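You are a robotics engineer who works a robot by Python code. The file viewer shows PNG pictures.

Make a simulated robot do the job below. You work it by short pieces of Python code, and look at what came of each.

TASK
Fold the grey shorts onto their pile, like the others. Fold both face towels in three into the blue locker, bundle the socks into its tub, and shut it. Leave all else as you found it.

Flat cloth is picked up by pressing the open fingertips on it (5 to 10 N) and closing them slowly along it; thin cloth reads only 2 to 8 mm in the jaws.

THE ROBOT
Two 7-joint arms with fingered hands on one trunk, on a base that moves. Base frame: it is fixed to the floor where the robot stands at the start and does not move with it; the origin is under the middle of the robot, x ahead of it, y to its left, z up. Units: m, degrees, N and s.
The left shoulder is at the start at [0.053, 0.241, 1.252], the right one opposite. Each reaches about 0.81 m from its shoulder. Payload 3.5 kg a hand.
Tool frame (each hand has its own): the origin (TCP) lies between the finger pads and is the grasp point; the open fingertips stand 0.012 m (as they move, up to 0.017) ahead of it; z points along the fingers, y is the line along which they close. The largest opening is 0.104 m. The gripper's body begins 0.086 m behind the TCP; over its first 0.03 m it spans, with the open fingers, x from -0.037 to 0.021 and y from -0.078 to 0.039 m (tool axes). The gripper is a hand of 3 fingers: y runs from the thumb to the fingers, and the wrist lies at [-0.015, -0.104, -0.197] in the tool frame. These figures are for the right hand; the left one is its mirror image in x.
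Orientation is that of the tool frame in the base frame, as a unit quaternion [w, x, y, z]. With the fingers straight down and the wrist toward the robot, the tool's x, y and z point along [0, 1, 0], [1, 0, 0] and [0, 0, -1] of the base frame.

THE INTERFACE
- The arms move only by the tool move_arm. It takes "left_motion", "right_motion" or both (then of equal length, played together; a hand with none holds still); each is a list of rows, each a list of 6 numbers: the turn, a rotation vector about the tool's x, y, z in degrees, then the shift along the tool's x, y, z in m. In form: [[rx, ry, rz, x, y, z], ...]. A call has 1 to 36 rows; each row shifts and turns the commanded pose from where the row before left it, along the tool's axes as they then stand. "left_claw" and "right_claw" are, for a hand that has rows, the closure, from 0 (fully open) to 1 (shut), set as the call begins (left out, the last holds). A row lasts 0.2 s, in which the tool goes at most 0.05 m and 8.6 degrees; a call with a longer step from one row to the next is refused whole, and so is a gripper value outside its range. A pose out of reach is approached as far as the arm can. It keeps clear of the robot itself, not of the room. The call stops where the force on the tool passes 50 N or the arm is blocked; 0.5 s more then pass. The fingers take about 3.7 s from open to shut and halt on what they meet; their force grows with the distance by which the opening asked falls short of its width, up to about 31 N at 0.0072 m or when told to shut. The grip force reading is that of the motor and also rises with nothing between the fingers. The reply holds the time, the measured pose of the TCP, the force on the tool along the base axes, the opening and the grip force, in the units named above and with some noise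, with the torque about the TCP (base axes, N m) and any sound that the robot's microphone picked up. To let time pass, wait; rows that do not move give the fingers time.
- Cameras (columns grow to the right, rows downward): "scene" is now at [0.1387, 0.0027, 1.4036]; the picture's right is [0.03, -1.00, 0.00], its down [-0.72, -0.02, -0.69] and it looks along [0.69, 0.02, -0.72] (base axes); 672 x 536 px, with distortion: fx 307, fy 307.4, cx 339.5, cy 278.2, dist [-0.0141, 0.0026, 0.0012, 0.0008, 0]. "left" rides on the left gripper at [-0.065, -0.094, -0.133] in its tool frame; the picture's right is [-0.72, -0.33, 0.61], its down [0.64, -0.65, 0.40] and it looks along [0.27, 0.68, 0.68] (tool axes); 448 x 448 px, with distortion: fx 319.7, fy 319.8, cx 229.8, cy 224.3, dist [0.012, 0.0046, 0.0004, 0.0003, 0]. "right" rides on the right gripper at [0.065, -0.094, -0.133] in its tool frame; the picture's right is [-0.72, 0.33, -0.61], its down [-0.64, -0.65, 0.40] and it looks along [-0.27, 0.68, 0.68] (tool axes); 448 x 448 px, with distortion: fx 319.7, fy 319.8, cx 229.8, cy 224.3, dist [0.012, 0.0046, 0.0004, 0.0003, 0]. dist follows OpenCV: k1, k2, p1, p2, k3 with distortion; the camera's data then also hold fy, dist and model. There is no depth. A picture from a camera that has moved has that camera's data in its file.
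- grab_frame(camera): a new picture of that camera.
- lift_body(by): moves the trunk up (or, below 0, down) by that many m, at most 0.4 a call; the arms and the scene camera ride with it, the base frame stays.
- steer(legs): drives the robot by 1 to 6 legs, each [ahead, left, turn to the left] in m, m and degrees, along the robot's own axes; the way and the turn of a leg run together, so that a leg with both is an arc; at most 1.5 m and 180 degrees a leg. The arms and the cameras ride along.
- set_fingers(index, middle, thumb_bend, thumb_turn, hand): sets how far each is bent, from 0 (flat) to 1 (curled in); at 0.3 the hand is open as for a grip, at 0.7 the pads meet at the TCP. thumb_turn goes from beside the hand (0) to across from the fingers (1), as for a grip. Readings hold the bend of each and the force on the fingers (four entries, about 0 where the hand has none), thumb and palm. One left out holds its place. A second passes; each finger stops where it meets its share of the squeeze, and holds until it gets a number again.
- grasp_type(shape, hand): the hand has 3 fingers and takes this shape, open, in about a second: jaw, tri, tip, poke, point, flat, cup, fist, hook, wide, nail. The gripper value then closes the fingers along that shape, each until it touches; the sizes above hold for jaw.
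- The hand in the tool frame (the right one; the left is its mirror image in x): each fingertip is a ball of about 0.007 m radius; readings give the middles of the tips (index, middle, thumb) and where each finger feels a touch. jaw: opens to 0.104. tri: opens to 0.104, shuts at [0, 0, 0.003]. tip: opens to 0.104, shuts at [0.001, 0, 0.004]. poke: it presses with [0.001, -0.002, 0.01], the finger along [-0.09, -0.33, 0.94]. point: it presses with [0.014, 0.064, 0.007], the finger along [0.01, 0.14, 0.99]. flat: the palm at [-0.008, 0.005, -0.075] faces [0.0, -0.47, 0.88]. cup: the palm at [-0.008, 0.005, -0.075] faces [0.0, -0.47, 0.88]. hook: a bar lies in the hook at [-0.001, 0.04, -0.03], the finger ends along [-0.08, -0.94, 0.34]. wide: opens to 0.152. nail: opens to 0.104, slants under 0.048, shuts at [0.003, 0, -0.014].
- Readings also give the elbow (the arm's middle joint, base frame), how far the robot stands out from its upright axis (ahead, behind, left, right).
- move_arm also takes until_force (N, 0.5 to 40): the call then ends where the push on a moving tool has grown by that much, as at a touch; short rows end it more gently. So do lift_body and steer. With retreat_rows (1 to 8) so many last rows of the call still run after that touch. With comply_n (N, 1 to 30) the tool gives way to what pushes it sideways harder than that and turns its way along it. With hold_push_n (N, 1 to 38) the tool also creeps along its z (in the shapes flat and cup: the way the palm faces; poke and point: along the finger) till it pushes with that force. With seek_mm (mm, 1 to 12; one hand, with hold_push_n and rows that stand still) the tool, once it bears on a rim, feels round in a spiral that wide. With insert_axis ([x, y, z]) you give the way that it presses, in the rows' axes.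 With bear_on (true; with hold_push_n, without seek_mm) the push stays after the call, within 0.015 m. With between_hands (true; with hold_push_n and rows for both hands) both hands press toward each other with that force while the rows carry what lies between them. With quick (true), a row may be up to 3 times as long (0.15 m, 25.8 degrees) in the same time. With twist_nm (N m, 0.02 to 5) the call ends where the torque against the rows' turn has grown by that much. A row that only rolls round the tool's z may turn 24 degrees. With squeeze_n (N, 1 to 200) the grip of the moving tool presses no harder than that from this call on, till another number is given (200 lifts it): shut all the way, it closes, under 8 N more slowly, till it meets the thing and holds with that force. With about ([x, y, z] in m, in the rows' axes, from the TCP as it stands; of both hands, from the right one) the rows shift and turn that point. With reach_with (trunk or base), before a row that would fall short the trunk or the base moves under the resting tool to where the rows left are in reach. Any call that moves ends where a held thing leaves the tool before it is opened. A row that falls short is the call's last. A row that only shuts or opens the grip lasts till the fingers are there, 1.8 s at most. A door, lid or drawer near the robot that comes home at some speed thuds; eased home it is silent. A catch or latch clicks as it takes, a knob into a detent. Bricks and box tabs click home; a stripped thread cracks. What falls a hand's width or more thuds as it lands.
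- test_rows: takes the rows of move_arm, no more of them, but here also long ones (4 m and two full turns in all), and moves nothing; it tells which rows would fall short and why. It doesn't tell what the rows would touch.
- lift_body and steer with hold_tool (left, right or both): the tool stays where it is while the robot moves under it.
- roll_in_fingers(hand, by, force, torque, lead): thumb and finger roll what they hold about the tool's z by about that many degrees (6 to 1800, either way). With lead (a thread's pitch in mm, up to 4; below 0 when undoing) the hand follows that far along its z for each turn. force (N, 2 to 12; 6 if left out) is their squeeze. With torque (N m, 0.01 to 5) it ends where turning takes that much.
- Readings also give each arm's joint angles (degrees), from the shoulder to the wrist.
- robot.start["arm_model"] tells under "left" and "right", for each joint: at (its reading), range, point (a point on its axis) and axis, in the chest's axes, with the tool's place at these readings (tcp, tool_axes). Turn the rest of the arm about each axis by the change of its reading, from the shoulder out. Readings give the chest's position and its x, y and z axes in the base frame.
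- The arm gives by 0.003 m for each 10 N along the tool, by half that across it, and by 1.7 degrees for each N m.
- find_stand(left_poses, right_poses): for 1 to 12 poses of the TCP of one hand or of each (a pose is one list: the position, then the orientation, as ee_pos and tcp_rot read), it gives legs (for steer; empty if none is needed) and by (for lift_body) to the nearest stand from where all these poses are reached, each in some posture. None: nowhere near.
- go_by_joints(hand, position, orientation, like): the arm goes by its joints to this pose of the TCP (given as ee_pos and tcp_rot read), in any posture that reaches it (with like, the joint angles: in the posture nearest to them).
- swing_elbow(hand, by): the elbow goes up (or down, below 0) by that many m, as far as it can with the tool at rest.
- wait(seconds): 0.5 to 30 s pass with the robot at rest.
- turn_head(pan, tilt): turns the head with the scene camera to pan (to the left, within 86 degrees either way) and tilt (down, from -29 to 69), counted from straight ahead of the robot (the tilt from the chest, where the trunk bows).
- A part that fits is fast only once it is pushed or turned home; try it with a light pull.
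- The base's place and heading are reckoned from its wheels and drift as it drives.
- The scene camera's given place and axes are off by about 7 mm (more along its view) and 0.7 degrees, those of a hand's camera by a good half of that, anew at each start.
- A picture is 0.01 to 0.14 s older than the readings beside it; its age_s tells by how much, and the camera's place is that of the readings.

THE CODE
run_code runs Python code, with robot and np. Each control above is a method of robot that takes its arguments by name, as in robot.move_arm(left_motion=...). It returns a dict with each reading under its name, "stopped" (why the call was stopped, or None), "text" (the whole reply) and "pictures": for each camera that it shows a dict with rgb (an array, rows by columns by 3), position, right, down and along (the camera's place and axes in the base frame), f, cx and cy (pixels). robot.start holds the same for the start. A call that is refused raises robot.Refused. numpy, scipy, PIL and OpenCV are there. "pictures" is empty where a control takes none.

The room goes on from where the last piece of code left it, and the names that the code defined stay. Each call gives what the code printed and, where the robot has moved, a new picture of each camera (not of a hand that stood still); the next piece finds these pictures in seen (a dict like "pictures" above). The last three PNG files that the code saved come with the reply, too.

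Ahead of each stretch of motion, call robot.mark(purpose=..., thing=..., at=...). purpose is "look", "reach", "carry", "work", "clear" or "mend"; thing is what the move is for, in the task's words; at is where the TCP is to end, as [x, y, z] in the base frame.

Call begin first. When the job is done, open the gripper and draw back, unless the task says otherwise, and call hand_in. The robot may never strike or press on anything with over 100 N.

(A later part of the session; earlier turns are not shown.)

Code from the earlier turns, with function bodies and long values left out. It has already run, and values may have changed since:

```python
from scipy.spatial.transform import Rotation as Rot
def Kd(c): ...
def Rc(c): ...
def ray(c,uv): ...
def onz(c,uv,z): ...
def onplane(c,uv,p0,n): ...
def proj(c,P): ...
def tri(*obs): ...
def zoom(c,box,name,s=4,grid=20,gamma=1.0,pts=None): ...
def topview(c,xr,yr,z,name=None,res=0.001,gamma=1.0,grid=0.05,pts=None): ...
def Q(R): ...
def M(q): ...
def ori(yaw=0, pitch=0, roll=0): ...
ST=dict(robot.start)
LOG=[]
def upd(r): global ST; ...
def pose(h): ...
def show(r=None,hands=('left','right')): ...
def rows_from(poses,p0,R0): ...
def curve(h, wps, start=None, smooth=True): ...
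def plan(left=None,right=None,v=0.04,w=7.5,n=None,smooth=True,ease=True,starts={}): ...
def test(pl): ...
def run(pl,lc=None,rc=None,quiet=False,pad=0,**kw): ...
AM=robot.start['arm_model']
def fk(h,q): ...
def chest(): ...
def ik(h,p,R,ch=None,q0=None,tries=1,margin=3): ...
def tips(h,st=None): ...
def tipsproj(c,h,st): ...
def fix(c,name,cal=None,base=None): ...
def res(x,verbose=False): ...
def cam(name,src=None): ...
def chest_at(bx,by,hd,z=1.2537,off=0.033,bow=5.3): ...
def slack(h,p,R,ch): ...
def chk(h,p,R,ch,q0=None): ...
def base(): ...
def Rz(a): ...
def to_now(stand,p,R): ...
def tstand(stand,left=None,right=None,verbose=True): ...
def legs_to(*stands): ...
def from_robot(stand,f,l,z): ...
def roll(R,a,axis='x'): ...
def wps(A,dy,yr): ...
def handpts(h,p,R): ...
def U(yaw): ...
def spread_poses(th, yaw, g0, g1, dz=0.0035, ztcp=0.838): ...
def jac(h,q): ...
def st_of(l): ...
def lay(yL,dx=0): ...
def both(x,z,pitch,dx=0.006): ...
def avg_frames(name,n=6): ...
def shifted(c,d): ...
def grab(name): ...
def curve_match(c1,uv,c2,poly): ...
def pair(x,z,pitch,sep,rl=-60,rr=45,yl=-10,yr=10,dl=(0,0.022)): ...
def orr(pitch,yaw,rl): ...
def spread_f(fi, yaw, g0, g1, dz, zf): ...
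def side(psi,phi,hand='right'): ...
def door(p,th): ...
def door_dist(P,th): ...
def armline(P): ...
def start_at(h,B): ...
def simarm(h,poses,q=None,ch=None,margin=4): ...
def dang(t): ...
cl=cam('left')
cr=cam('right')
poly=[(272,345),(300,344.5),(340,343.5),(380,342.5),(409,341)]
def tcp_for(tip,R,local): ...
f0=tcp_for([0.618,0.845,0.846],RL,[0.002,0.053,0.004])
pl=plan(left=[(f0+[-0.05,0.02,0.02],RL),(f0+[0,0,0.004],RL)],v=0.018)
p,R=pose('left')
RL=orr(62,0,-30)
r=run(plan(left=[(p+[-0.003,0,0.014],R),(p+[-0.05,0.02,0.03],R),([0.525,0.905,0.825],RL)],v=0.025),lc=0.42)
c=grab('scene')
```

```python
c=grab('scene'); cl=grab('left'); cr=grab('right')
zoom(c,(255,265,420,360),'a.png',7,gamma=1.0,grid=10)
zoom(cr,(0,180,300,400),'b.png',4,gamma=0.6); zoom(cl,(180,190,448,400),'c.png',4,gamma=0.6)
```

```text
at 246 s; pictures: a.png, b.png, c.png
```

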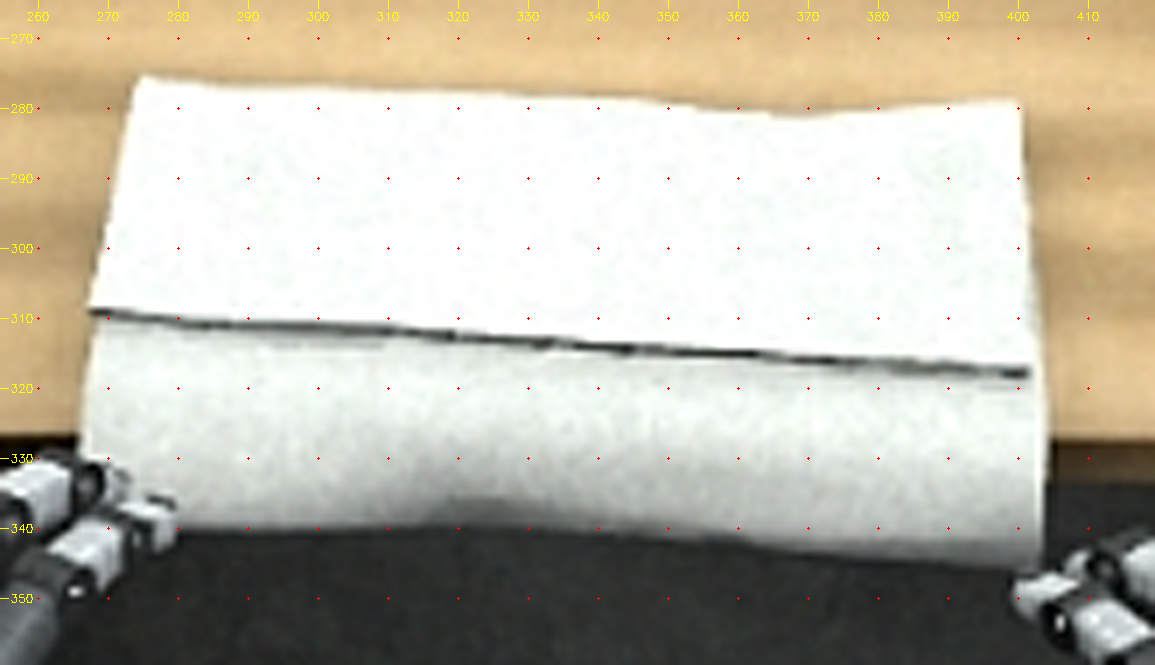

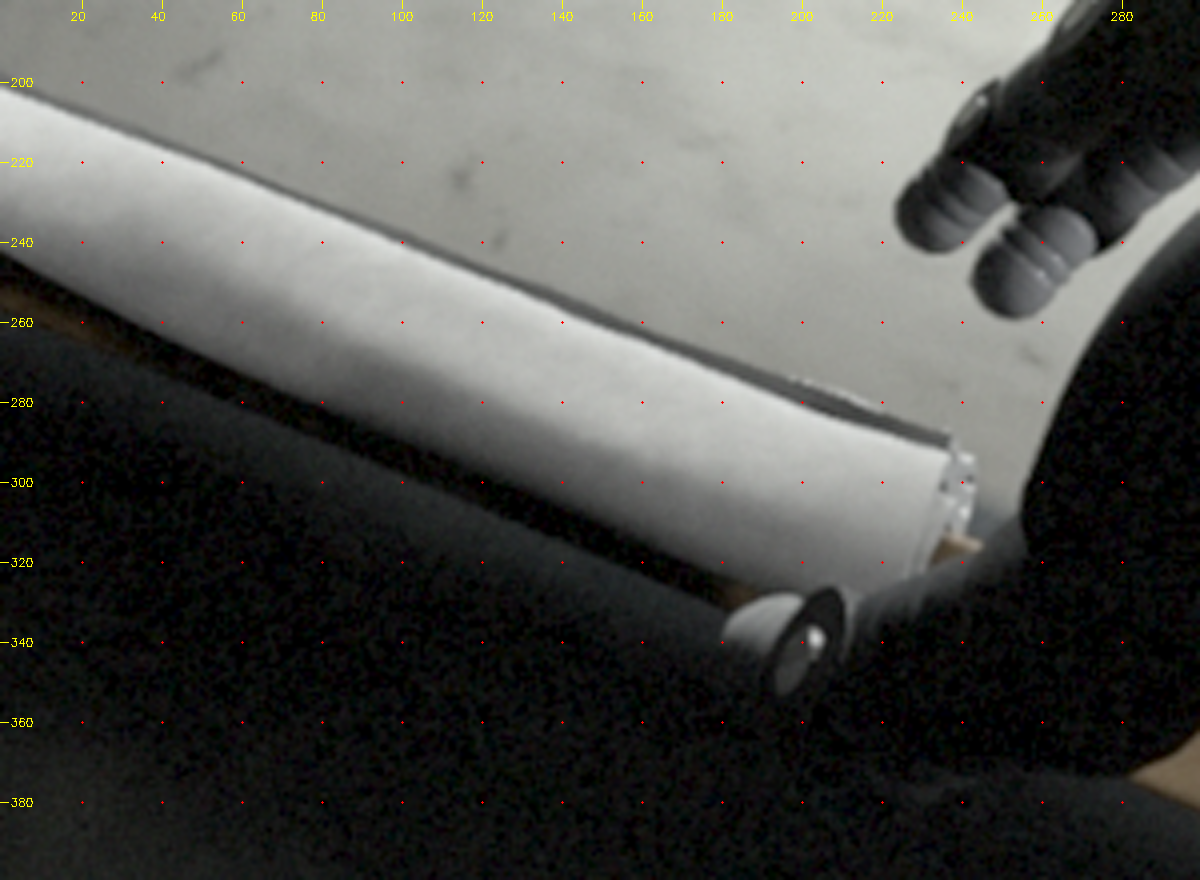

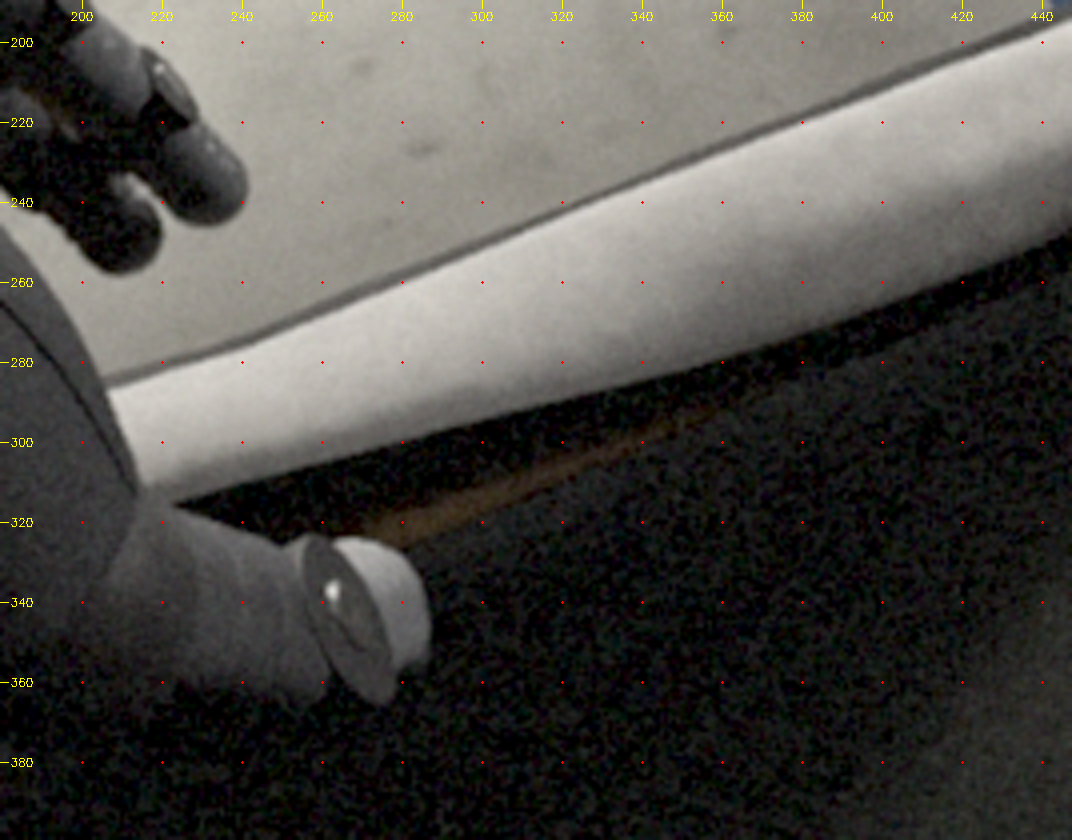

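```python
c=grab('scene');cl=grab('left');cr=grab('right')
from PIL import Image
Image.fromarray(c['rgb']).resize((1344,1072),Image.LANCZOS).save('s.png')
Image.fromarray(np.hstack([cl['rgb'],cr['rgb']])).resize((1792,896),Image.LANCZOS).save('h.png')
```

```text
at 246 s; pictures: s.png, h.png
```

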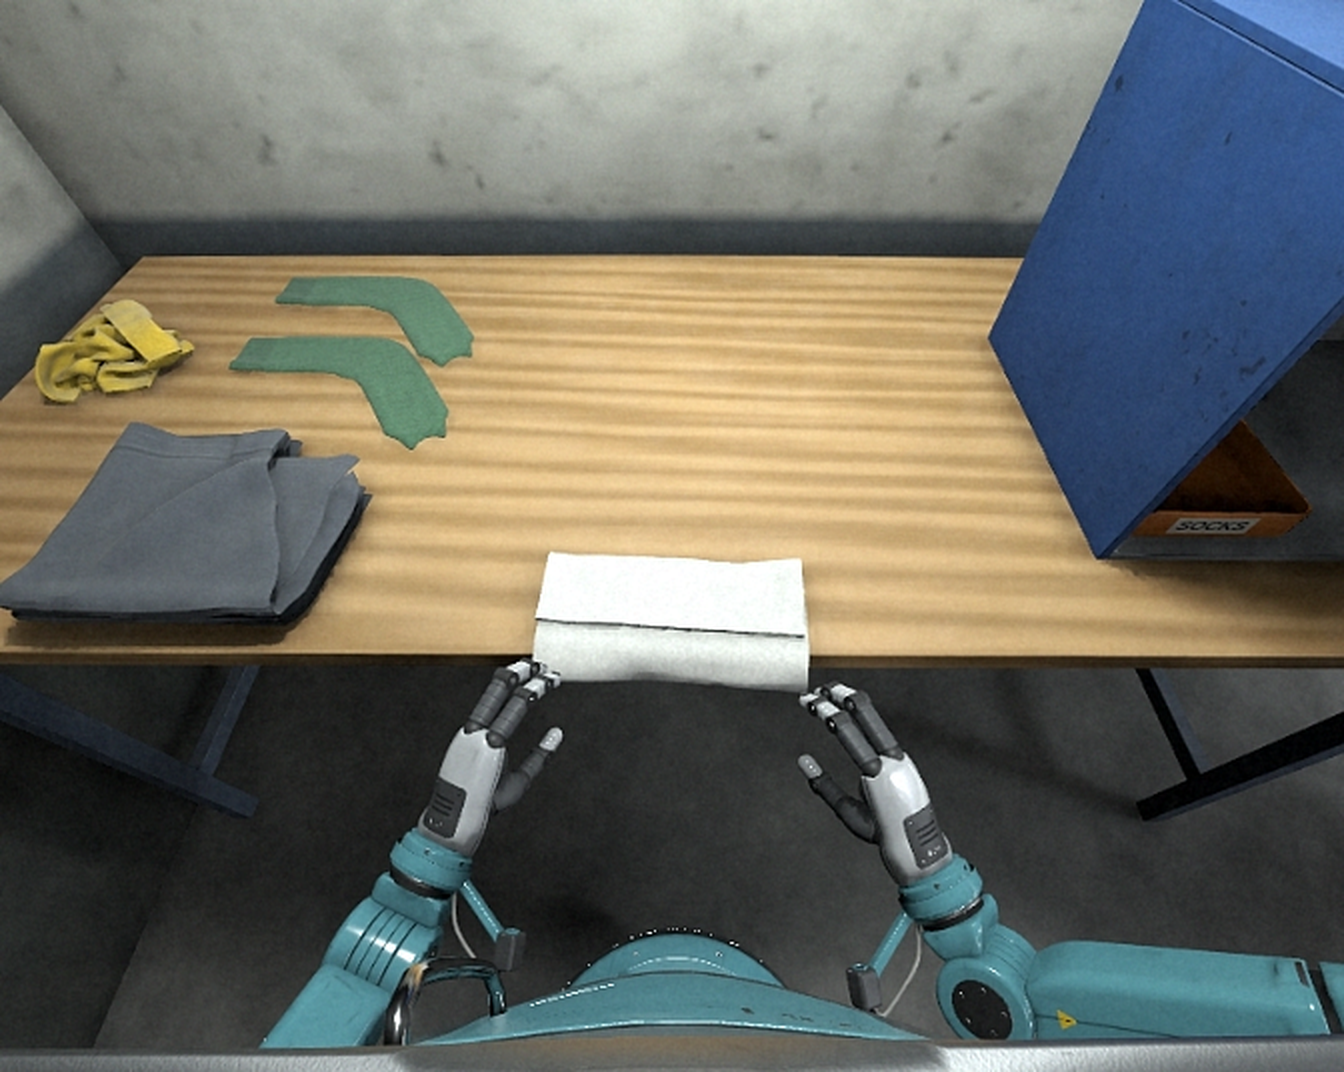

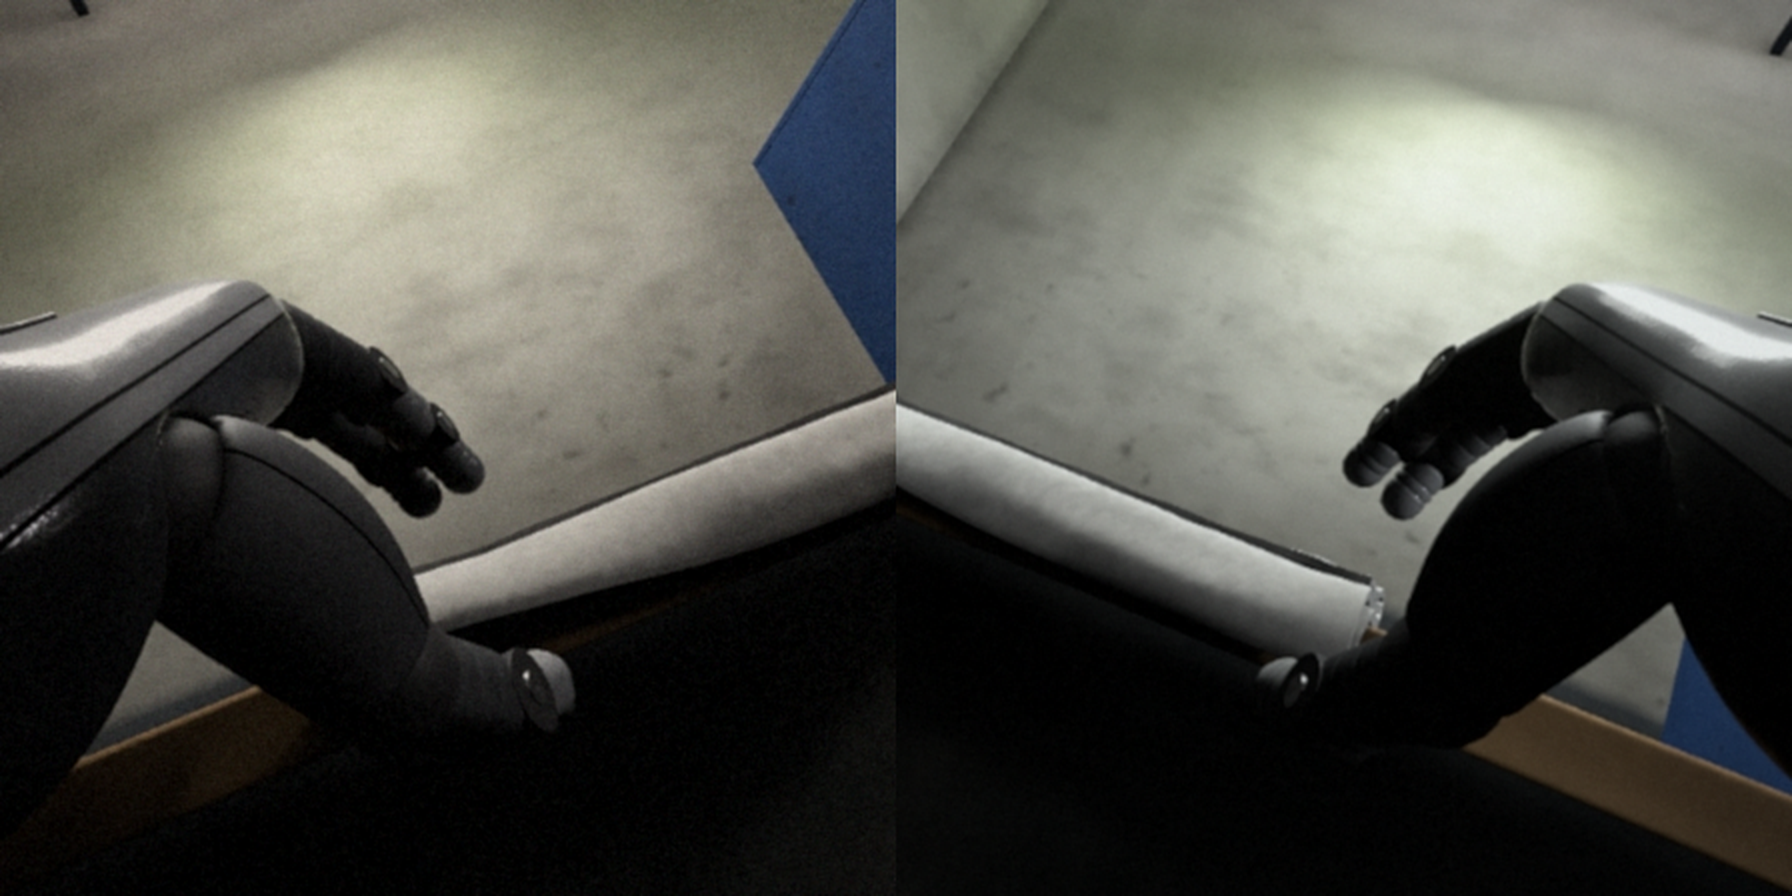

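```python
print(ST.keys())
print(pose('left'),pose('right'),tips('left'),tips('right'))
import time
```

```text
dict_keys(['stopped', 'text', 'time', 'left_ee_pos', 'left_tcp_rot', 'left_force', 'left_torque', 'left_finger_gap', 'left_grip_force', 'left_shape', 'left_bend', 'left_finger forces', 'left_fingertips', 'left_joint angles', 'left_elbow', 'right_ee_pos', 'right_tcp_rot', 'right_force', 'right_torque', 'right_finger_gap', 'right_grip_force', 'right_shape', 'right_bend', 'right_finger forces', 'right_fingertips', 'right_joint angles', 'right_elbow', 'trunk travel left (down, up)', 'robot x, y, heading', 'stands out', 'chest position', 'chest axes', 'head pan, tilt', 'pictures', 'arm_model', "left joints allow a turn about the tool's z of", "right joints allow a turn about the tool's z of", 'left_mean force', 'right_mean force', 'left_touch', 'right_touch', 'stopped in row 6 (right hand)', 'stopped in row 4 (left hand)'])
(array([0.5268, 0.9044, 0.8248]), array([[ 0.4448,  0.4818,  0.755 ],
       [ 0.8634, -0.0065, -0.5045],
       [-0.2382,  0.8762, -0.4189]])) (array([0.4951, 0.6609, 0.8303]), array([[-0.4371,  0.4734,  0.7648],
       [ 0.8673, -0.0034,  0.4978],
       [ 0.2383,  0.8809, -0.4091]])) [[0.542  0.8973 0.8512]
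 [0.5558 0.9123 0.8575]
 [0.5154 0.9035 0.8008]] [[0.513  0.6682 0.8631]
 [0.5207 0.653  0.8582]
 [0.4784 0.6624 0.796 ]]
at 246 s; pictures: none, as the robot has not moved
```

```python
for L in LOG[-32:]:
    if 'left_ee_pos' in L:
        print(L['time'],np.round(L['left_ee_pos'],3),L['left_finger_gap'],np.round(L['right_ee_pos'],3),L['right_finger_gap'],np.round(M(L['right_tcp_rot'])[:,2],2))
cr=avg_frames('right',10); c=avg_frames('scene',8); cl=avg_frames('left',8)
zoom(cr,(170,250,270,350),'a.png',s=9,gamma=0.7)
zoom(c,(250,260,420,360),'b.png',s=8,gamma=2.0)
```

```text
174.7 [0.616 0.872 0.874] 0.0386 [0.654 0.666 0.862] 0.0406 [-0.29  0.7  -0.65]
177.1 [0.71  0.949 0.93 ] 0.0386 [0.73 0.63 0.93] 0.0406 [ 0.02  0.33 -0.94]
178.3 [0.71  0.95  0.881] 0.0386 [0.73  0.63  0.881] 0.0406 [ 0.02  0.34 -0.94]
179.9 [0.768 0.914 0.842] 0.0406 [0.792 0.677 0.843] 0.042 [-0.03 -0.01 -1.  ]
181.2 [0.769 0.914 0.834] 0.0417 [0.792 0.676 0.834] 0.0426 [-0.03 -0.01 -1.  ]
181.8 [0.768 0.914 0.834] 0.0417 [0.792 0.677 0.833] 0.0406 [-0.03 -0.01 -1.  ]
184.1 [0.752 0.914 0.835] 0.0 [0.776 0.675 0.834] 0.0 [-0.02 -0.01 -1.  ]
186.6 [0.647 0.911 0.858] 0.0 [0.645 0.67  0.858] 0.0 [ 0.71  0.1  -0.7 ]
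188.0 [0.652 0.911 0.87 ] 0.023 [0.649 0.671 0.871] 0.0255 [ 0.71  0.1  -0.7 ]
190.8 [0.542 0.931 0.909] 0.023 [0.539 0.651 0.91 ] 0.0255 [ 0.62  0.19 -0.76]
193.2 [0.542 0.93  0.909] 0.023 [0.681 0.735 0.853] 0.0095 [-0.25 -0.02 -0.97]
194.4 [0.542 0.93  0.909] 0.023 [0.677 0.735 0.842] 0.0095 [-0.25 -0.02 -0.97]
197.6 [0.542 0.93  0.909] 0.023 [0.636 0.732 0.837] 0.0851 [-0.06  0.   -1.  ]
199.7 [0.542 0.931 0.909] 0.023 [0.6   0.58  0.969] 0.0851 [ 0.34  0.06 -0.94]
201.7 [0.542 0.93  0.909] 0.023 [0.6   0.58  0.969] 0.0851 [ 0.34  0.06 -0.94]
202.8 [0.542 0.93  0.909] 0.023 [0.6   0.58  0.969] 0.0851 [ 0.34  0.06 -0.94]
205.1 [0.468 0.496 0.909] 0.023 [0.361 0.157 0.969] 0.0851 [ 0.32 -0.1  -0.94]
208.6 [0.468 0.496 0.909] 0.023 [0.649 0.264 1.05 ] 0.0448 [ 0.94  0.05 -0.34]
212.2 [0.468 0.496 0.909] 0.023 [0.65  0.268 1.05 ] 0.0 [ 0.94  0.05 -0.34]
215.3 [0.468 0.495 0.909] 0.023 [0.435 0.206 1.05 ] 0.0 [ 0.88  0.33 -0.34]
218.2 [0.468 0.496 0.909] 0.023 [0.435 0.205 1.05 ] 0.0403 [ 0.88  0.34 -0.34]
220.7 [0.468 0.496 0.909] 0.023 [0.502 0.223 1.286] 0.0403 [ 0.2   0.06 -0.98]
225.3 [0.468 0.496 0.909] 0.023 [ 0.198 -0.16   1.206] 0.0403 [ 0.03  0.02 -1.  ]
229.8 [0.467 0.496 0.909] 0.023 [ 0.19  -0.242  1.208] 0.04 [ 0.03  0.01 -1.  ]
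233.3 [0.467 0.496 0.909] 0.023 [0.348 0.133 0.932] 0.0412 [ 0.68  0.3  -0.67]
234.5 [0.468 0.496 0.909] 0.023 [0.348 0.132 0.932] 0.0412 [ 0.68  0.3  -0.67]
237.0 [0.557 0.992 0.909] 0.023 [0.609 0.613 0.932] 0.0412 [ 0.48  0.57 -0.67]
239.2 [0.495 0.911 0.83 ] 0.0594 [0.495 0.661 0.83 ] 0.0582 [ 0.76  0.5  -0.41]
241.3 [0.586 0.844 0.808] 0.0952 [0.495 0.661 0.83 ] 0.0582 [ 0.76  0.5  -0.41]
242.8 [0.586 0.845 0.794] 0.0952 [0.495 0.661 0.83 ] 0.0582 [ 0.76  0.5  -0.41]
244.3 [0.61  0.845 0.793] 0.0944 [0.495 0.661 0.83 ] 0.0582 [ 0.76  0.5  -0.41]
246.0 [0.527 0.904 0.825] 0.0526 [0.495 0.661 0.83 ] 0.0582 [ 0.76  0.5  -0.41]
at 246 s; pictures: a.png, b.png
```

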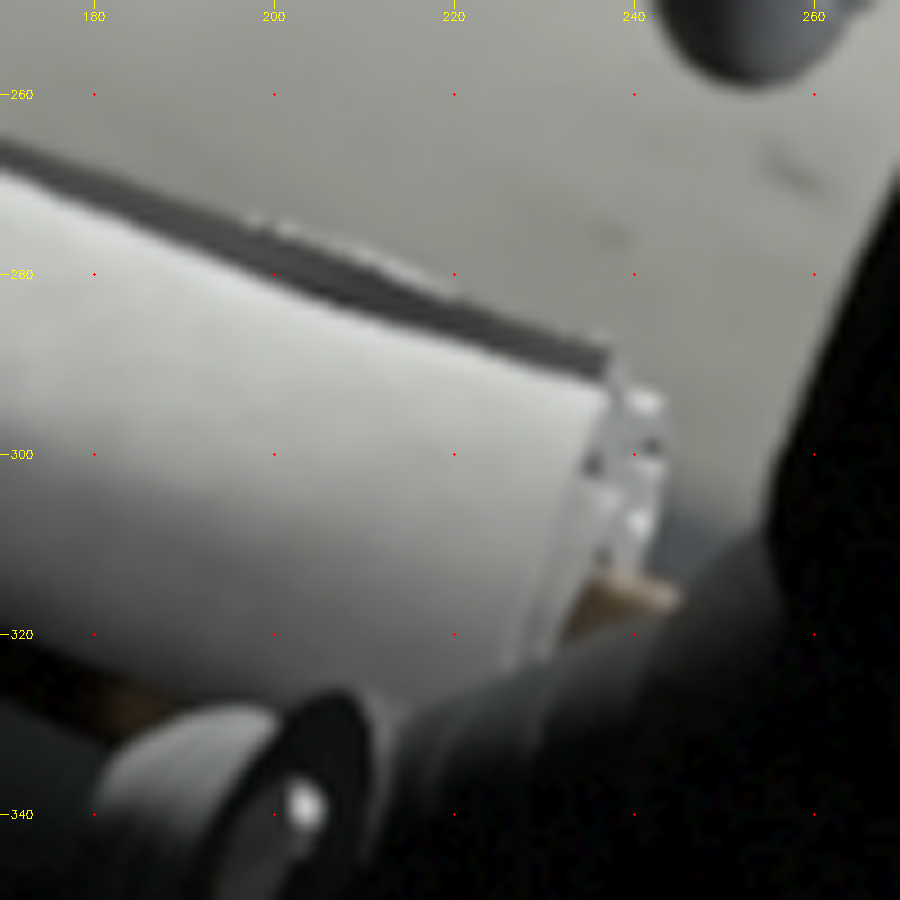

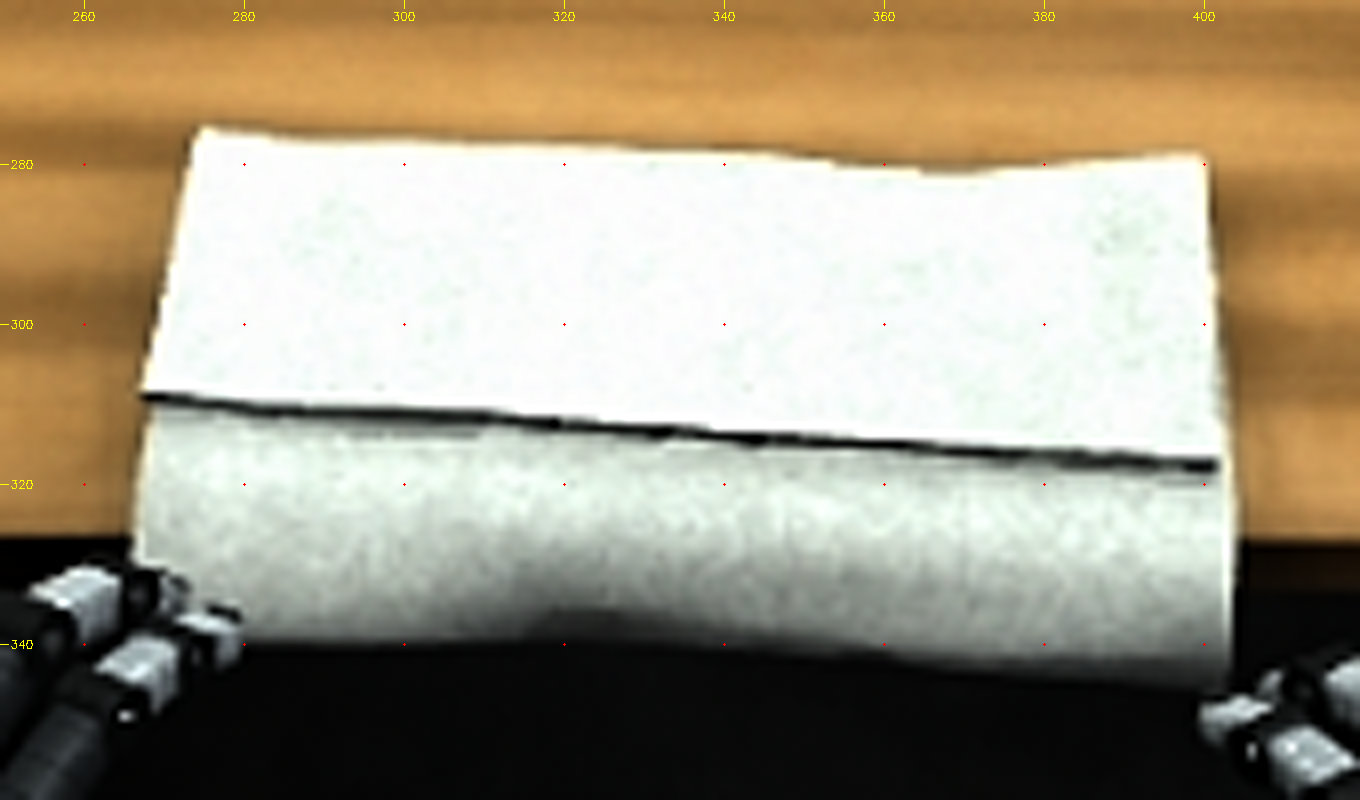

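```python
for L in LOG[-58:-31]:
    if 'left_ee_pos' in L:
        print(L['time'],L['robot x, y, heading'],np.round(L['left_ee_pos'],3),L['left_finger_gap'],np.round(M(L['left_tcp_rot'])[:,2],2),'|',np.round(L['right_ee_pos'],3),L['right_finger_gap'],np.round(M(L['right_tcp_rot'])[:,2],2))
poly=[(270,340),(280,340),(320,340),(360,342),(403,346)]
for uv in [(180,322),(120,297),(60,266)]: print(curve_match(cr,uv,c,poly))
for uv in [(240,308),(300,295)]: print(curve_match(cl,uv,c,poly))
zoom(cl,(180,180,448,380),'a.png',s=4,gamma=0.5)
zoom(cr,(0,180,268,380),'b.png',s=4,gamma=0.5)
```

```text
93.7 [0.1875, 1.2257, 3.1] [0.652 1.396 0.879] 0.0 [ 0.64 -0.06 -0.77] | [0.647 1.218 0.878] 0.0 [ 0.65 -0.01 -0.76]
95.6 [0.1875, 1.2257, 3.1] [0.665 1.395 0.889] 0.0378 [ 0.64 -0.06 -0.77] | [0.659 1.217 0.888] 0.0375 [ 0.65 -0.01 -0.76]
97.6 [0.1875, 1.2257, 3.1] [0.589 1.395 0.959] 0.0375 [ 0.42 -0.03 -0.91] | [0.584 1.218 0.958] 0.0375 [ 0.42 -0.01 -0.91]
99.5 [0.1875, 1.2258, 3.1] [0.791 1.514 0.935] 0.0613 [ 0.09 -0.   -1.  ] | [0.66 1.02 0.99] 0.0711 [ 0.32  0.12 -0.94]
101.4 [0.1875, 1.2257, 3.1] [0.774 1.559 0.852] 0.0602 [ 0.35  0.14 -0.93] | [0.66 1.02 0.99] 0.0711 [ 0.32  0.11 -0.94]
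106.0 [0.1875, 1.2257, 3.1] [0.778 1.559 0.852] 0.0 [ 0.35  0.14 -0.93] | [0.66 1.02 0.99] 0.0711 [ 0.32  0.11 -0.94]
107.7 [0.1875, 1.2258, 3.1] [0.773 1.553 0.962] 0.0 [ 0.36  0.1  -0.93] | [0.66 1.02 0.99] 0.0711 [ 0.32  0.11 -0.94]
110.2 [0.1875, 1.2258, 3.1] [0.82  1.51  0.841] 0.0535 [ 0.03 -0.   -1.  ] | [0.66 1.02 0.99] 0.0711 [ 0.32  0.11 -0.94]
111.1 [0.1875, 1.2258, 3.1] [0.821 1.51  0.833] 0.0538 [ 0.03 -0.   -1.  ] | [0.66  1.02  0.991] 0.0711 [ 0.32  0.11 -0.94]
115.9 [0.1875, 1.2257, 3.1] [0.821 1.51  0.834] 0.0 [ 0.03 -0.   -1.  ] | [0.66 1.02 0.99] 0.0711 [ 0.32  0.11 -0.94]
119.4 [0.1875, 1.2257, 3.1] [0.769 1.519 1.307] 0.0 [ 0.7  -0.12 -0.71] | [0.66 1.02 0.99] 0.0711 [ 0.32  0.11 -0.94]
126.3 [0.1875, 1.2258, 3.1] [0.76  1.39  1.359] 0.0 [ 0.63 -0.39 -0.67] | [0.66 1.02 0.99] 0.0711 [ 0.32  0.11 -0.94]
127.5 [0.1875, 1.2257, 3.1] [0.76  1.389 1.359] 0.0 [ 0.63 -0.39 -0.67] | [0.66 1.02 0.99] 0.0711 [ 0.32  0.11 -0.94]
130.9 [0.1465, 0.7248, 0.1] [0.728 0.858 1.359] 0.0 [ 0.61 -0.43 -0.67] | [0.609 0.494 0.99 ] 0.0711 [ 0.33  0.09 -0.94]
137.6 [0.1465, 0.7245, 0.1] [0.728 0.858 1.359] 0.0 [ 0.61 -0.43 -0.67] | [0.74  0.727 1.217] 0.0764 [ 0.    0.87 -0.5 ]
140.2 [0.1465, 0.7245, 0.1] [0.728 0.858 1.359] 0.0 [ 0.61 -0.43 -0.67] | [0.74  0.727 1.216] 0.0764 [ 0.    0.86 -0.5 ]
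142.2 [0.1465, 0.7245, 0.1] [0.728 0.858 1.359] 0.0 [ 0.61 -0.43 -0.67] | [0.707 0.837 1.189] 0.0431 [-0.39  0.83 -0.4 ]
146.2 [0.1465, 0.7245, 0.1] [0.728 0.858 1.359] 0.0 [ 0.61 -0.43 -0.67] | [0.706 0.839 1.188] 0.0 [-0.38  0.83 -0.4 ]
149.0 [0.1465, 0.7244, 0.1] [0.73  0.838 1.28 ] 0.0 [ 0.47 -0.33 -0.82] | [0.731 0.66  1.281] 0.0 [ 0.24  0.54 -0.8 ]
156.8 [0.1465, 0.7245, 0.1] [0.73  0.854 1.284] 0.0 [ 0.   -0.97 -0.25] | [0.73  0.653 1.28 ] 0.0 [ 0.16  0.68 -0.71]
160.4 [0.1465, 0.7245, 0.1] [0.85  0.854 1.247] 0.0 [ 0.15 -0.91 -0.38] | [0.85  0.657 1.225] 0.0 [ 0.23  0.7  -0.68]
166.7 [0.1465, 0.7245, 0.1] [0.539 0.851 0.97 ] 0.0 [ 0.08 -0.85 -0.51] | [0.549 0.66  0.956] 0.0 [ 0.19  0.7  -0.69]
168.0 [0.1465, 0.7245, 0.1] [0.54  0.851 0.97 ] 0.0 [ 0.08 -0.85 -0.51] | [0.549 0.66  0.956] 0.0 [ 0.19  0.7  -0.69]
169.2 [0.1465, 0.7245, 0.1] [0.54  0.853 0.968] 0.0 [ 0.08 -0.85 -0.51] | [0.517 0.664 0.956] 0.0 [ 0.19  0.7  -0.69]
171.8 [0.1465, 0.7245, 0.1] [0.638 0.859 0.874] 0.0 [-0.27 -0.82 -0.51] | [0.654 0.668 0.859] 0.0 [-0.29  0.7  -0.65]
172.8 [0.1465, 0.7245, 0.1] [0.617 0.857 0.873] 0.0 [-0.27 -0.82 -0.52] | [0.654 0.67  0.86 ] 0.0 [-0.29  0.7  -0.65]
174.7 [0.1465, 0.7245, 0.1] [0.616 0.872 0.874] 0.0386 [-0.27 -0.81 -0.51] | [0.654 0.666 0.862] 0.0406 [-0.29  0.7  -0.65]
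(array([0.5515, 0.6816, 0.7984]), array([388., 345.]), [[0.8, 0.1], [-0.3, 0.1]])
(array([0.5585, 0.7314, 0.7976]), array([363., 342.]), [[-0.6, -0.1], [0.2, -0.1]])
(array([0.5614, 0.7852, 0.8014]), array([337., 341.]), [[-0.7, -0.1], [0.2, -0.1]])
(array([0.5609, 0.907 , 0.8124]), array([276., 340.]), [[0.2, -0.0], [-0.1, -0.0]])
(array([0.563 , 0.869 , 0.8056]), array([295., 340.]), [[-0.4, 0.1], [0.1, 0.0]])
at 246 s; pictures: a.png, b.png
```

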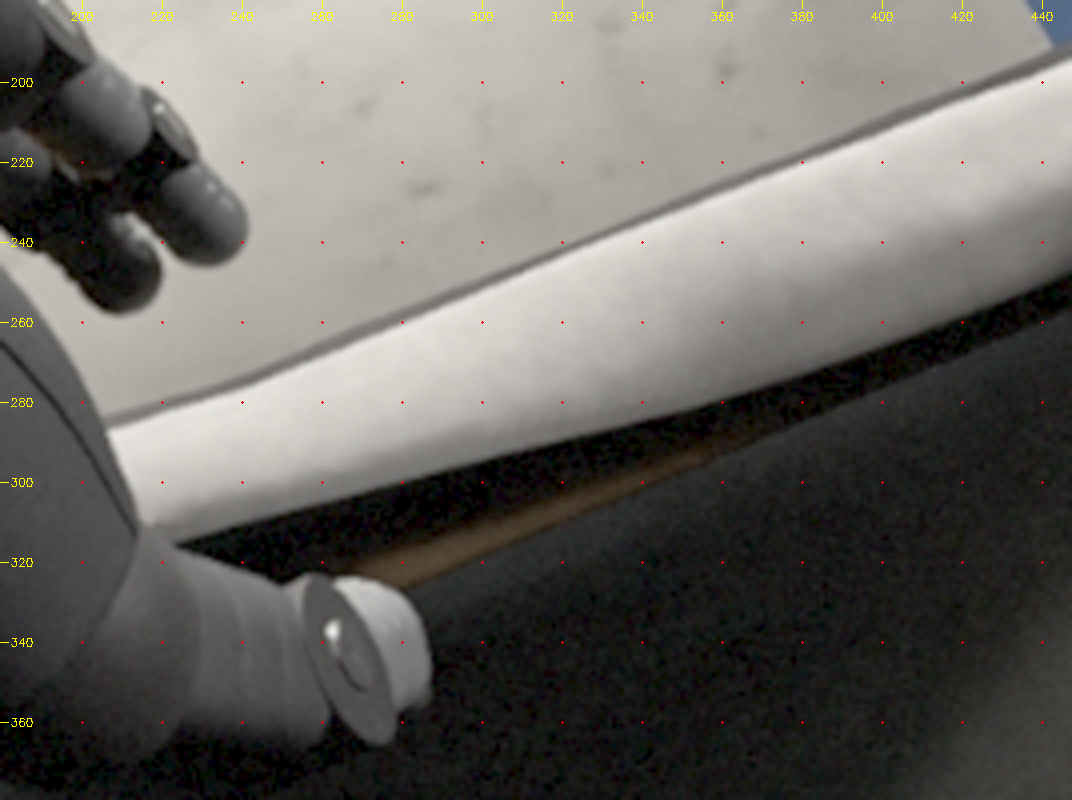

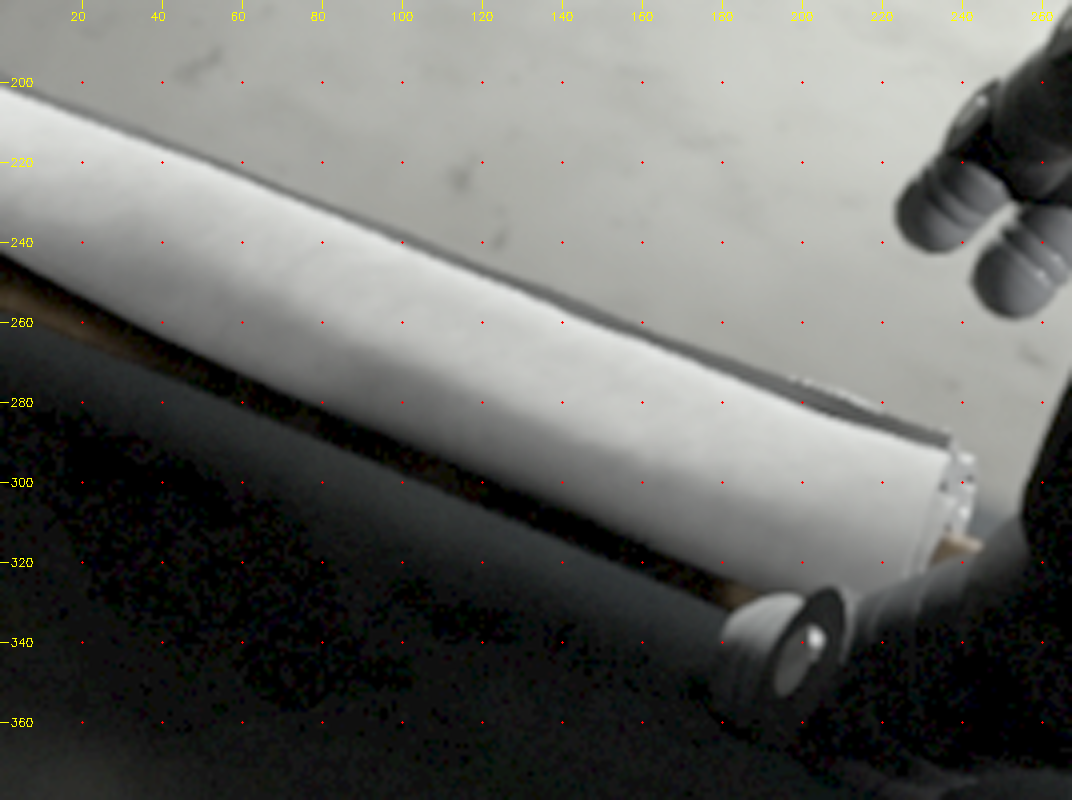

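```python
def sym(x,z,p,rl,yl,yr,yaw=0,dxl=0,dzl=0):
    return (np.array([x+dxl,yl,z+dzl]),orr(p,-yaw,-rl)),(np.array([x,yr,z]),orr(p,yaw,rl))
def two(ws,**kw): return plan(left=[w[0] for w in ws],right=[w[1] for w in ws],**kw)
def ok(pl):
    n=len(next(iter(pl.values()))[0]); r=robot.test_rows(**{h+'_motion':x[0][:36] for h,x in pl.items()})
    t='\n'.join(l for l in r['text'].split('\n') if 'fingertips at' not in l)
    print(n,'rows:',t[:700]); return 'every row' in r['text']
yl,yr=0.895,0.682
W=[sym(0.574,0.816,64,30,yl,yr,dzl=0.004,dxl=0.002),sym(0.565,0.83,64,30,yl,yr,dxl=0.003),sym(0.60,0.95,45,30,yl,yr),sym(0.58,1.13,20,30,yl,yr),sym(0.70,0.98,-10,35,yl,yr),sym(0.79,0.87,-30,40,yl,yr)]
ok(two(W))
for p in (-45,-60):
  for rl in (45,60):
    print(p,rl);ok(two([sym(0.574,0.816,64,rl,yl,yr),sym(0.6,0.95,0,rl,yl,yr),sym(0.70,0.855,p,rl,yl,yr)]))
```

```text
21 rows: left hand would fall short: row 9, 10, 11, 20, 21 (row 9: joint 4 at its end (1 is at the shoulder); short by 0.008 m and 1.0 degrees; the last pose is in reach with the trunk moved by -0.1 m; with reach_with the robot looks for a place from which the rows are in reach)
right hand would fall short: row 10, 11, 20, 21 (row 10: joint 4 at its end (1 is at the shoulder); short by 0.036 m and 4.0 degrees; the last pose is in reach with the trunk moved by -0.1 m; with reach_with the robot looks for a place from which the rows are in reach)
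-45 45
18 rows: right hand would fall short: row 3, 15 (row 3: joint 7 at its end (1 is at the shoulder); short by 0.015 m and 4.0 degrees; another posture of the arm reaches the last pose; with reach_with the robot looks for a place from which the rows are in reach)
-45 60
20 rows: right hand would fall short: row 3, 4, 5, 6 (row 3: joint 7 at its end (1 is at the shoulder); short by 0.018 m and 6.0 degrees; another posture of the arm reaches the last pose; with reach_with the robot looks for a place from which the rows are in reach)
-60 45
20 rows: left hand would fall short: row 20 (row 20: the arm is stretched; short by 0.004 m and 1.0 degrees; the last pose is in reach with the trunk moved by -0.1 m; with reach_with the robot looks for a place from which the rows are in reach)
right hand would fall short: row 3 (row 3: joint 7 at its end (1 is at the shoulder); short by 0.015 m and 4.0 degrees; the last pose is in reach with the trunk moved by -0.1 m; with reach_with the robot looks for a place from which the rows are in reach)
-60 60
22 rows: right hand would fall short: row 3, 4, 5, 6 (row 3: joint 7 at its end (1 is at the shoulder); short by 0.018 m and 6.0 degrees; another posture of the arm reaches the last pose; with reach_with the robot looks for a place from which the rows are in reach)
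at 246 s; pictures: scene
```

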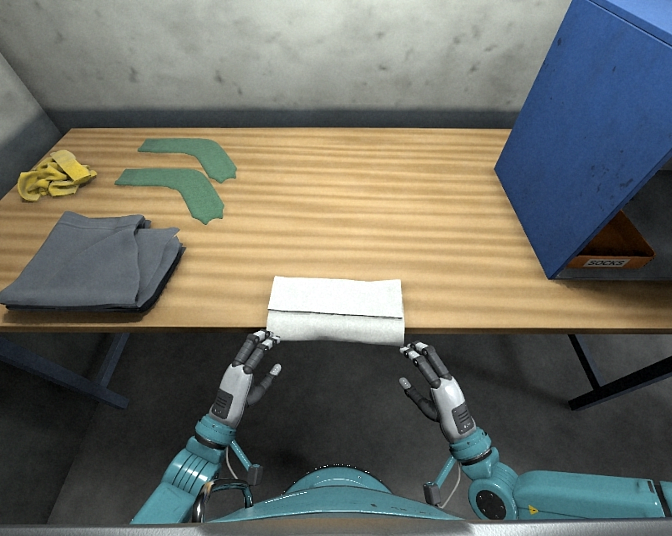

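```python
def simcheck(ws,ch,q0=None,verbose=True):
    pl=two(ws); out={}
    for h in('left','right'):
        res=simarm(h,pl[h][1],ch=ch,q=(q0 or {}).get(h)); errs=[]
        for (q,P),(p,R) in zip(res,pl[h][1]):
            J,tp,Rt,Pp=jac(h,q); errs.append((np.linalg.norm(ch[0]+ch[1]@tp-p),np.degrees(Rot.from_matrix((ch[1]@Rt).T@R).magnitude())))
        errs=np.array(errs); bad=[i+1 for i in range(len(errs)) if errs[i,0]>0.003 or errs[i,1]>2]
        E=np.array([P[3] for q,P in res])
        print(h,len(errs),'bad rows',bad,'max',errs.max(0).round(3),'elbow range',E.min(0).round(2),E.max(0).round(2),'slack',np.round([slack(h,*w[0 if h=='left' else 1],ch) for w in ws],2))
print(np.array(AM['right']['range']), ST['right_joint angles'],ST['left_joint angles'])
b=base()
W=[sym(0.574,0.816,64,30,yl,yr),sym(0.60,0.95,35,35,yl,yr),sym(0.56,1.11,0,40,yl,yr),sym(0.68,0.98,-15,40,yl,yr),sym(0.79,0.87,-30,40,yl,yr),
   sym(0.56,0.83,64,35,yl,yr),sym(0.60,1.0,20,40,yl,yr),sym(0.55,1.24,-10,45,yl,yr),sym(0.86,0.96,-10,40,yl,yr),sym(0.72,0.85,40,35,yl,yr),sym(0.56,0.83,64,35,yl,yr),sym(0.45,0.85,55,35,yl,yr),sym(0.58,0.96,0,45,yl,yr),sym(0.70,0.86,-45,50,yl,yr)]
for z,off,bow in[(1.25,0.035,5.5),(1.2,0.05,7.8),(1.155,0.065,9.9)]:
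    print(z); simcheck(W,chest_at(*b,z,off,bow))
```

```text
[[ -66.  170.]
 [ -23.  147.]
 [-147.  147.]
 [   2.  144.]
 [-164.  164.]
 [-115.  115.]
 [-172.  172.]] [17.3, 44.2, -89.8, 92.7, -107.4, -72.6, 153.5] [-20.6, 11.9, -15.7, 90.0, -5.4, 39.8, 22.4]
1.25
left 84 bad rows [9, 10, 11, 12, 41, 42, 43, 44] max [0.043 0.444] elbow range [0.05 1.04 0.95] [0.5  1.2  1.14] slack [0.48 0.31 0.23 0.41 0.59 0.47 0.28 0.28 0.58 0.47 0.47 0.4  0.3  0.54]
right 84 bad rows [9, 10, 11, 12, 42, 43] max [0.023 0.233] elbow range [0.07 0.29 0.95] [0.51 0.54 1.24] slack [0.48 0.32 0.24 0.42 0.59 0.47 0.29 0.29 0.58 0.48 0.47 0.4  0.31 0.55]
1.2
left 84 bad rows [8, 9, 10, 11, 12, 39, 40, 41, 42, 43, 73, 74, 75, 76, 77] max [0.053 0.531] elbow range [0.05 1.09 0.91] [0.51 1.18 1.13] slack [0.43 0.26 0.23 0.38 0.56 0.42 0.24 0.3  0.55 0.43 0.42 0.35 0.26 0.51]
right 84 bad rows [8, 9, 10, 11, 12, 39, 40, 41, 42, 43, 73, 74, 75, 76] max [0.051 0.523] elbow range [0.03 0.29 0.91] [0.51 0.58 1.22] slack [0.43 0.27 0.24 0.39 0.56 0.42 0.25 0.31 0.56 0.43 0.42 0.35 0.27 0.52]
1.155
left 84 bad rows [6, 7, 8, 9, 10, 11, 12, 37, 38, 39, 40, 41, 42, 43, 72, 73, 74, 75, 76, 77] max [0.085 0.778] elbow range [0.03 1.1  0.87] [0.52 1.26 1.14] slack [0.38 0.22 0.23 0.36 0.53 0.37 0.21 0.32 0.53 0.38 0.37 0.3  0.23 0.48]
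right 84 bad rows [7, 8, 9, 10, 11, 12, 37, 38, 39, 40, 41, 42, 72, 73, 74, 75, 76, 77] max [0.078 0.751] elbow range [0.01 0.28 0.87] [0.52 0.53 1.23] slack [0.38 0.23 0.24 0.37 0.54 0.37 0.22 0.33 0.54 0.39 0.37 0.3  0.24 0.49]
at 246 s; pictures: none, as the robot has not moved
```

```python
robot.mark(purpose='mend',thing='white face towel',at=[0.565,0.79,0.83])
pl=two([sym(0.553,0.814,63,30,yl,yr,dzl=0.004),sym(0.574,0.818,63,30,yl,yr,dzl=0.003,dxl=0.003)],v=0.025)
if ok(pl):
    run(pl,until_force=6)
    print(tips('left').round(3),tips('right').round(3))
```

```text
5 rows: every row is in reach
t 250.1 stopped: None | base [0.162, 0.7956, -1.1] chest [0.1945, 0.7927, 1.2498] 
  left [0.5767, 0.8954, 0.8205] [0.513, 0.678, 0.486, 0.204] F [0.1, 1.1, -1.0] gap 0.0608 grip 0.0 ff [0.0, 0.0, 0.1, 0.0, 0.0, 0.0] q [-11.3, 9.4, -16.5, 81.5, -5.6, 40.7, 22.3] elb [0.159, 1.075, 0.954]
  right [0.5737, 0.6819, 0.8176] [0.2, 0.489, 0.677, 0.512] F [0.7, 0.6, 2.7] gap 0.0582 grip 0.1 ff [0.0, 0.0, 0.1, 0.0, 0.0, 0.1] q [24.4, 35.7, -87.1, 80.3, -105.5, -67.1, 159.4] elb [0.294, 0.398, 1.001]
  extra {"left joints allow a turn about the tool's z of": [190.0, -30.0], "right joints allow a turn about the tool's z of": [200.0, -190.0]}
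[[0.594 0.888 0.853]
 [0.602 0.903 0.85 ]
 [0.562 0.894 0.785]] [[0.591 0.689 0.851]
 [0.599 0.674 0.846]
 [0.558 0.683 0.783]]
at 250 s; pictures: scene, right, left
```

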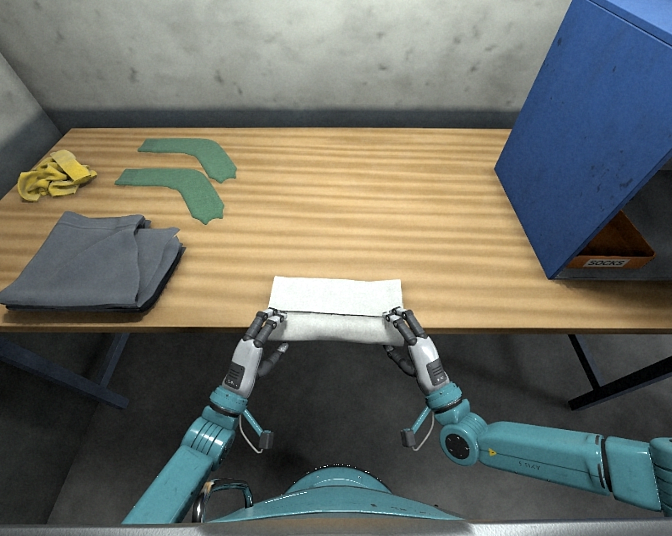

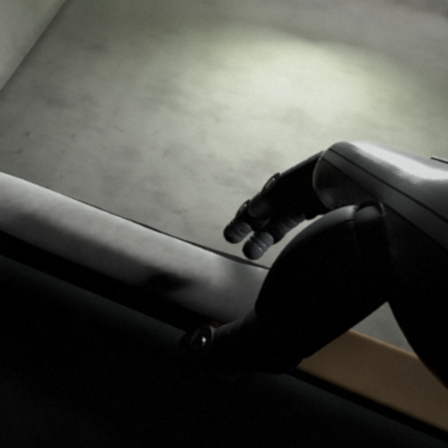

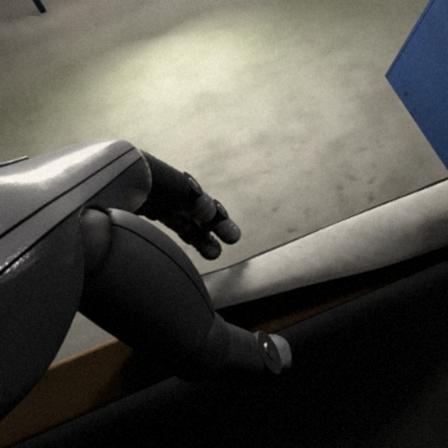

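```python
pl=two([sym(0.566,0.831,63,30,yl,yr,dxl=0.004)],n=10,ease=False)
run(pl,lc=1,rc=1,pad=4)
def sep(h):
    t=np.array(ST[h+'_fingertips']); return np.round([np.linalg.norm(t[0]-t[2]),np.linalg.norm(t[1]-t[2])],4)
print(sep('left'),sep('right'),tips('left').round(3),tips('right').round(3))
```

```text
t 253.4 stopped: None | base [0.162, 0.7956, -1.1] chest [0.1938, 0.7929, 1.2499] 
  left [0.5692, 0.8951, 0.8323] [0.514, 0.677, 0.487, 0.202] F [-0.8, 0.7, 1.9] gap 0.0 grip 30.7 ff [0.0, 0.0, 0.1, 0.0, 0.0, 0.1] q [-13.6, 10.0, -16.3, 85.8, -5.4, 38.7, 22.4] elb [0.148, 1.078, 0.957]
  right [0.5659, 0.6828, 0.8324] [0.202, 0.483, 0.678, 0.516] F [0.7, 0.2, 6.0] gap 0.0 grip 31.0 ff [0.0, 0.0, 0.0, 0.0, 0.0, 0.0] q [24.0, 38.0, -86.9, 85.0, -105.5, -66.7, 157.0] elb [0.29, 0.388, 1.006]
  extra {'left_mean force': [-0.72, 0.89, 1.65], 'right_mean force': [1.09, 0.96, 5.64], "left joints allow a turn about the tool's z of": [190.0, -30.0], "right joints allow a turn about the tool's z of": [200.0, -190.0]}
[0.0162 0.0192] [0.0185 0.0199] [[0.57  0.887 0.835]
 [0.579 0.901 0.831]
 [0.567 0.892 0.82 ]] [[0.568 0.691 0.835]
 [0.576 0.677 0.83 ]
 [0.562 0.684 0.819]]
at 253 s; pictures: scene, right, left
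```

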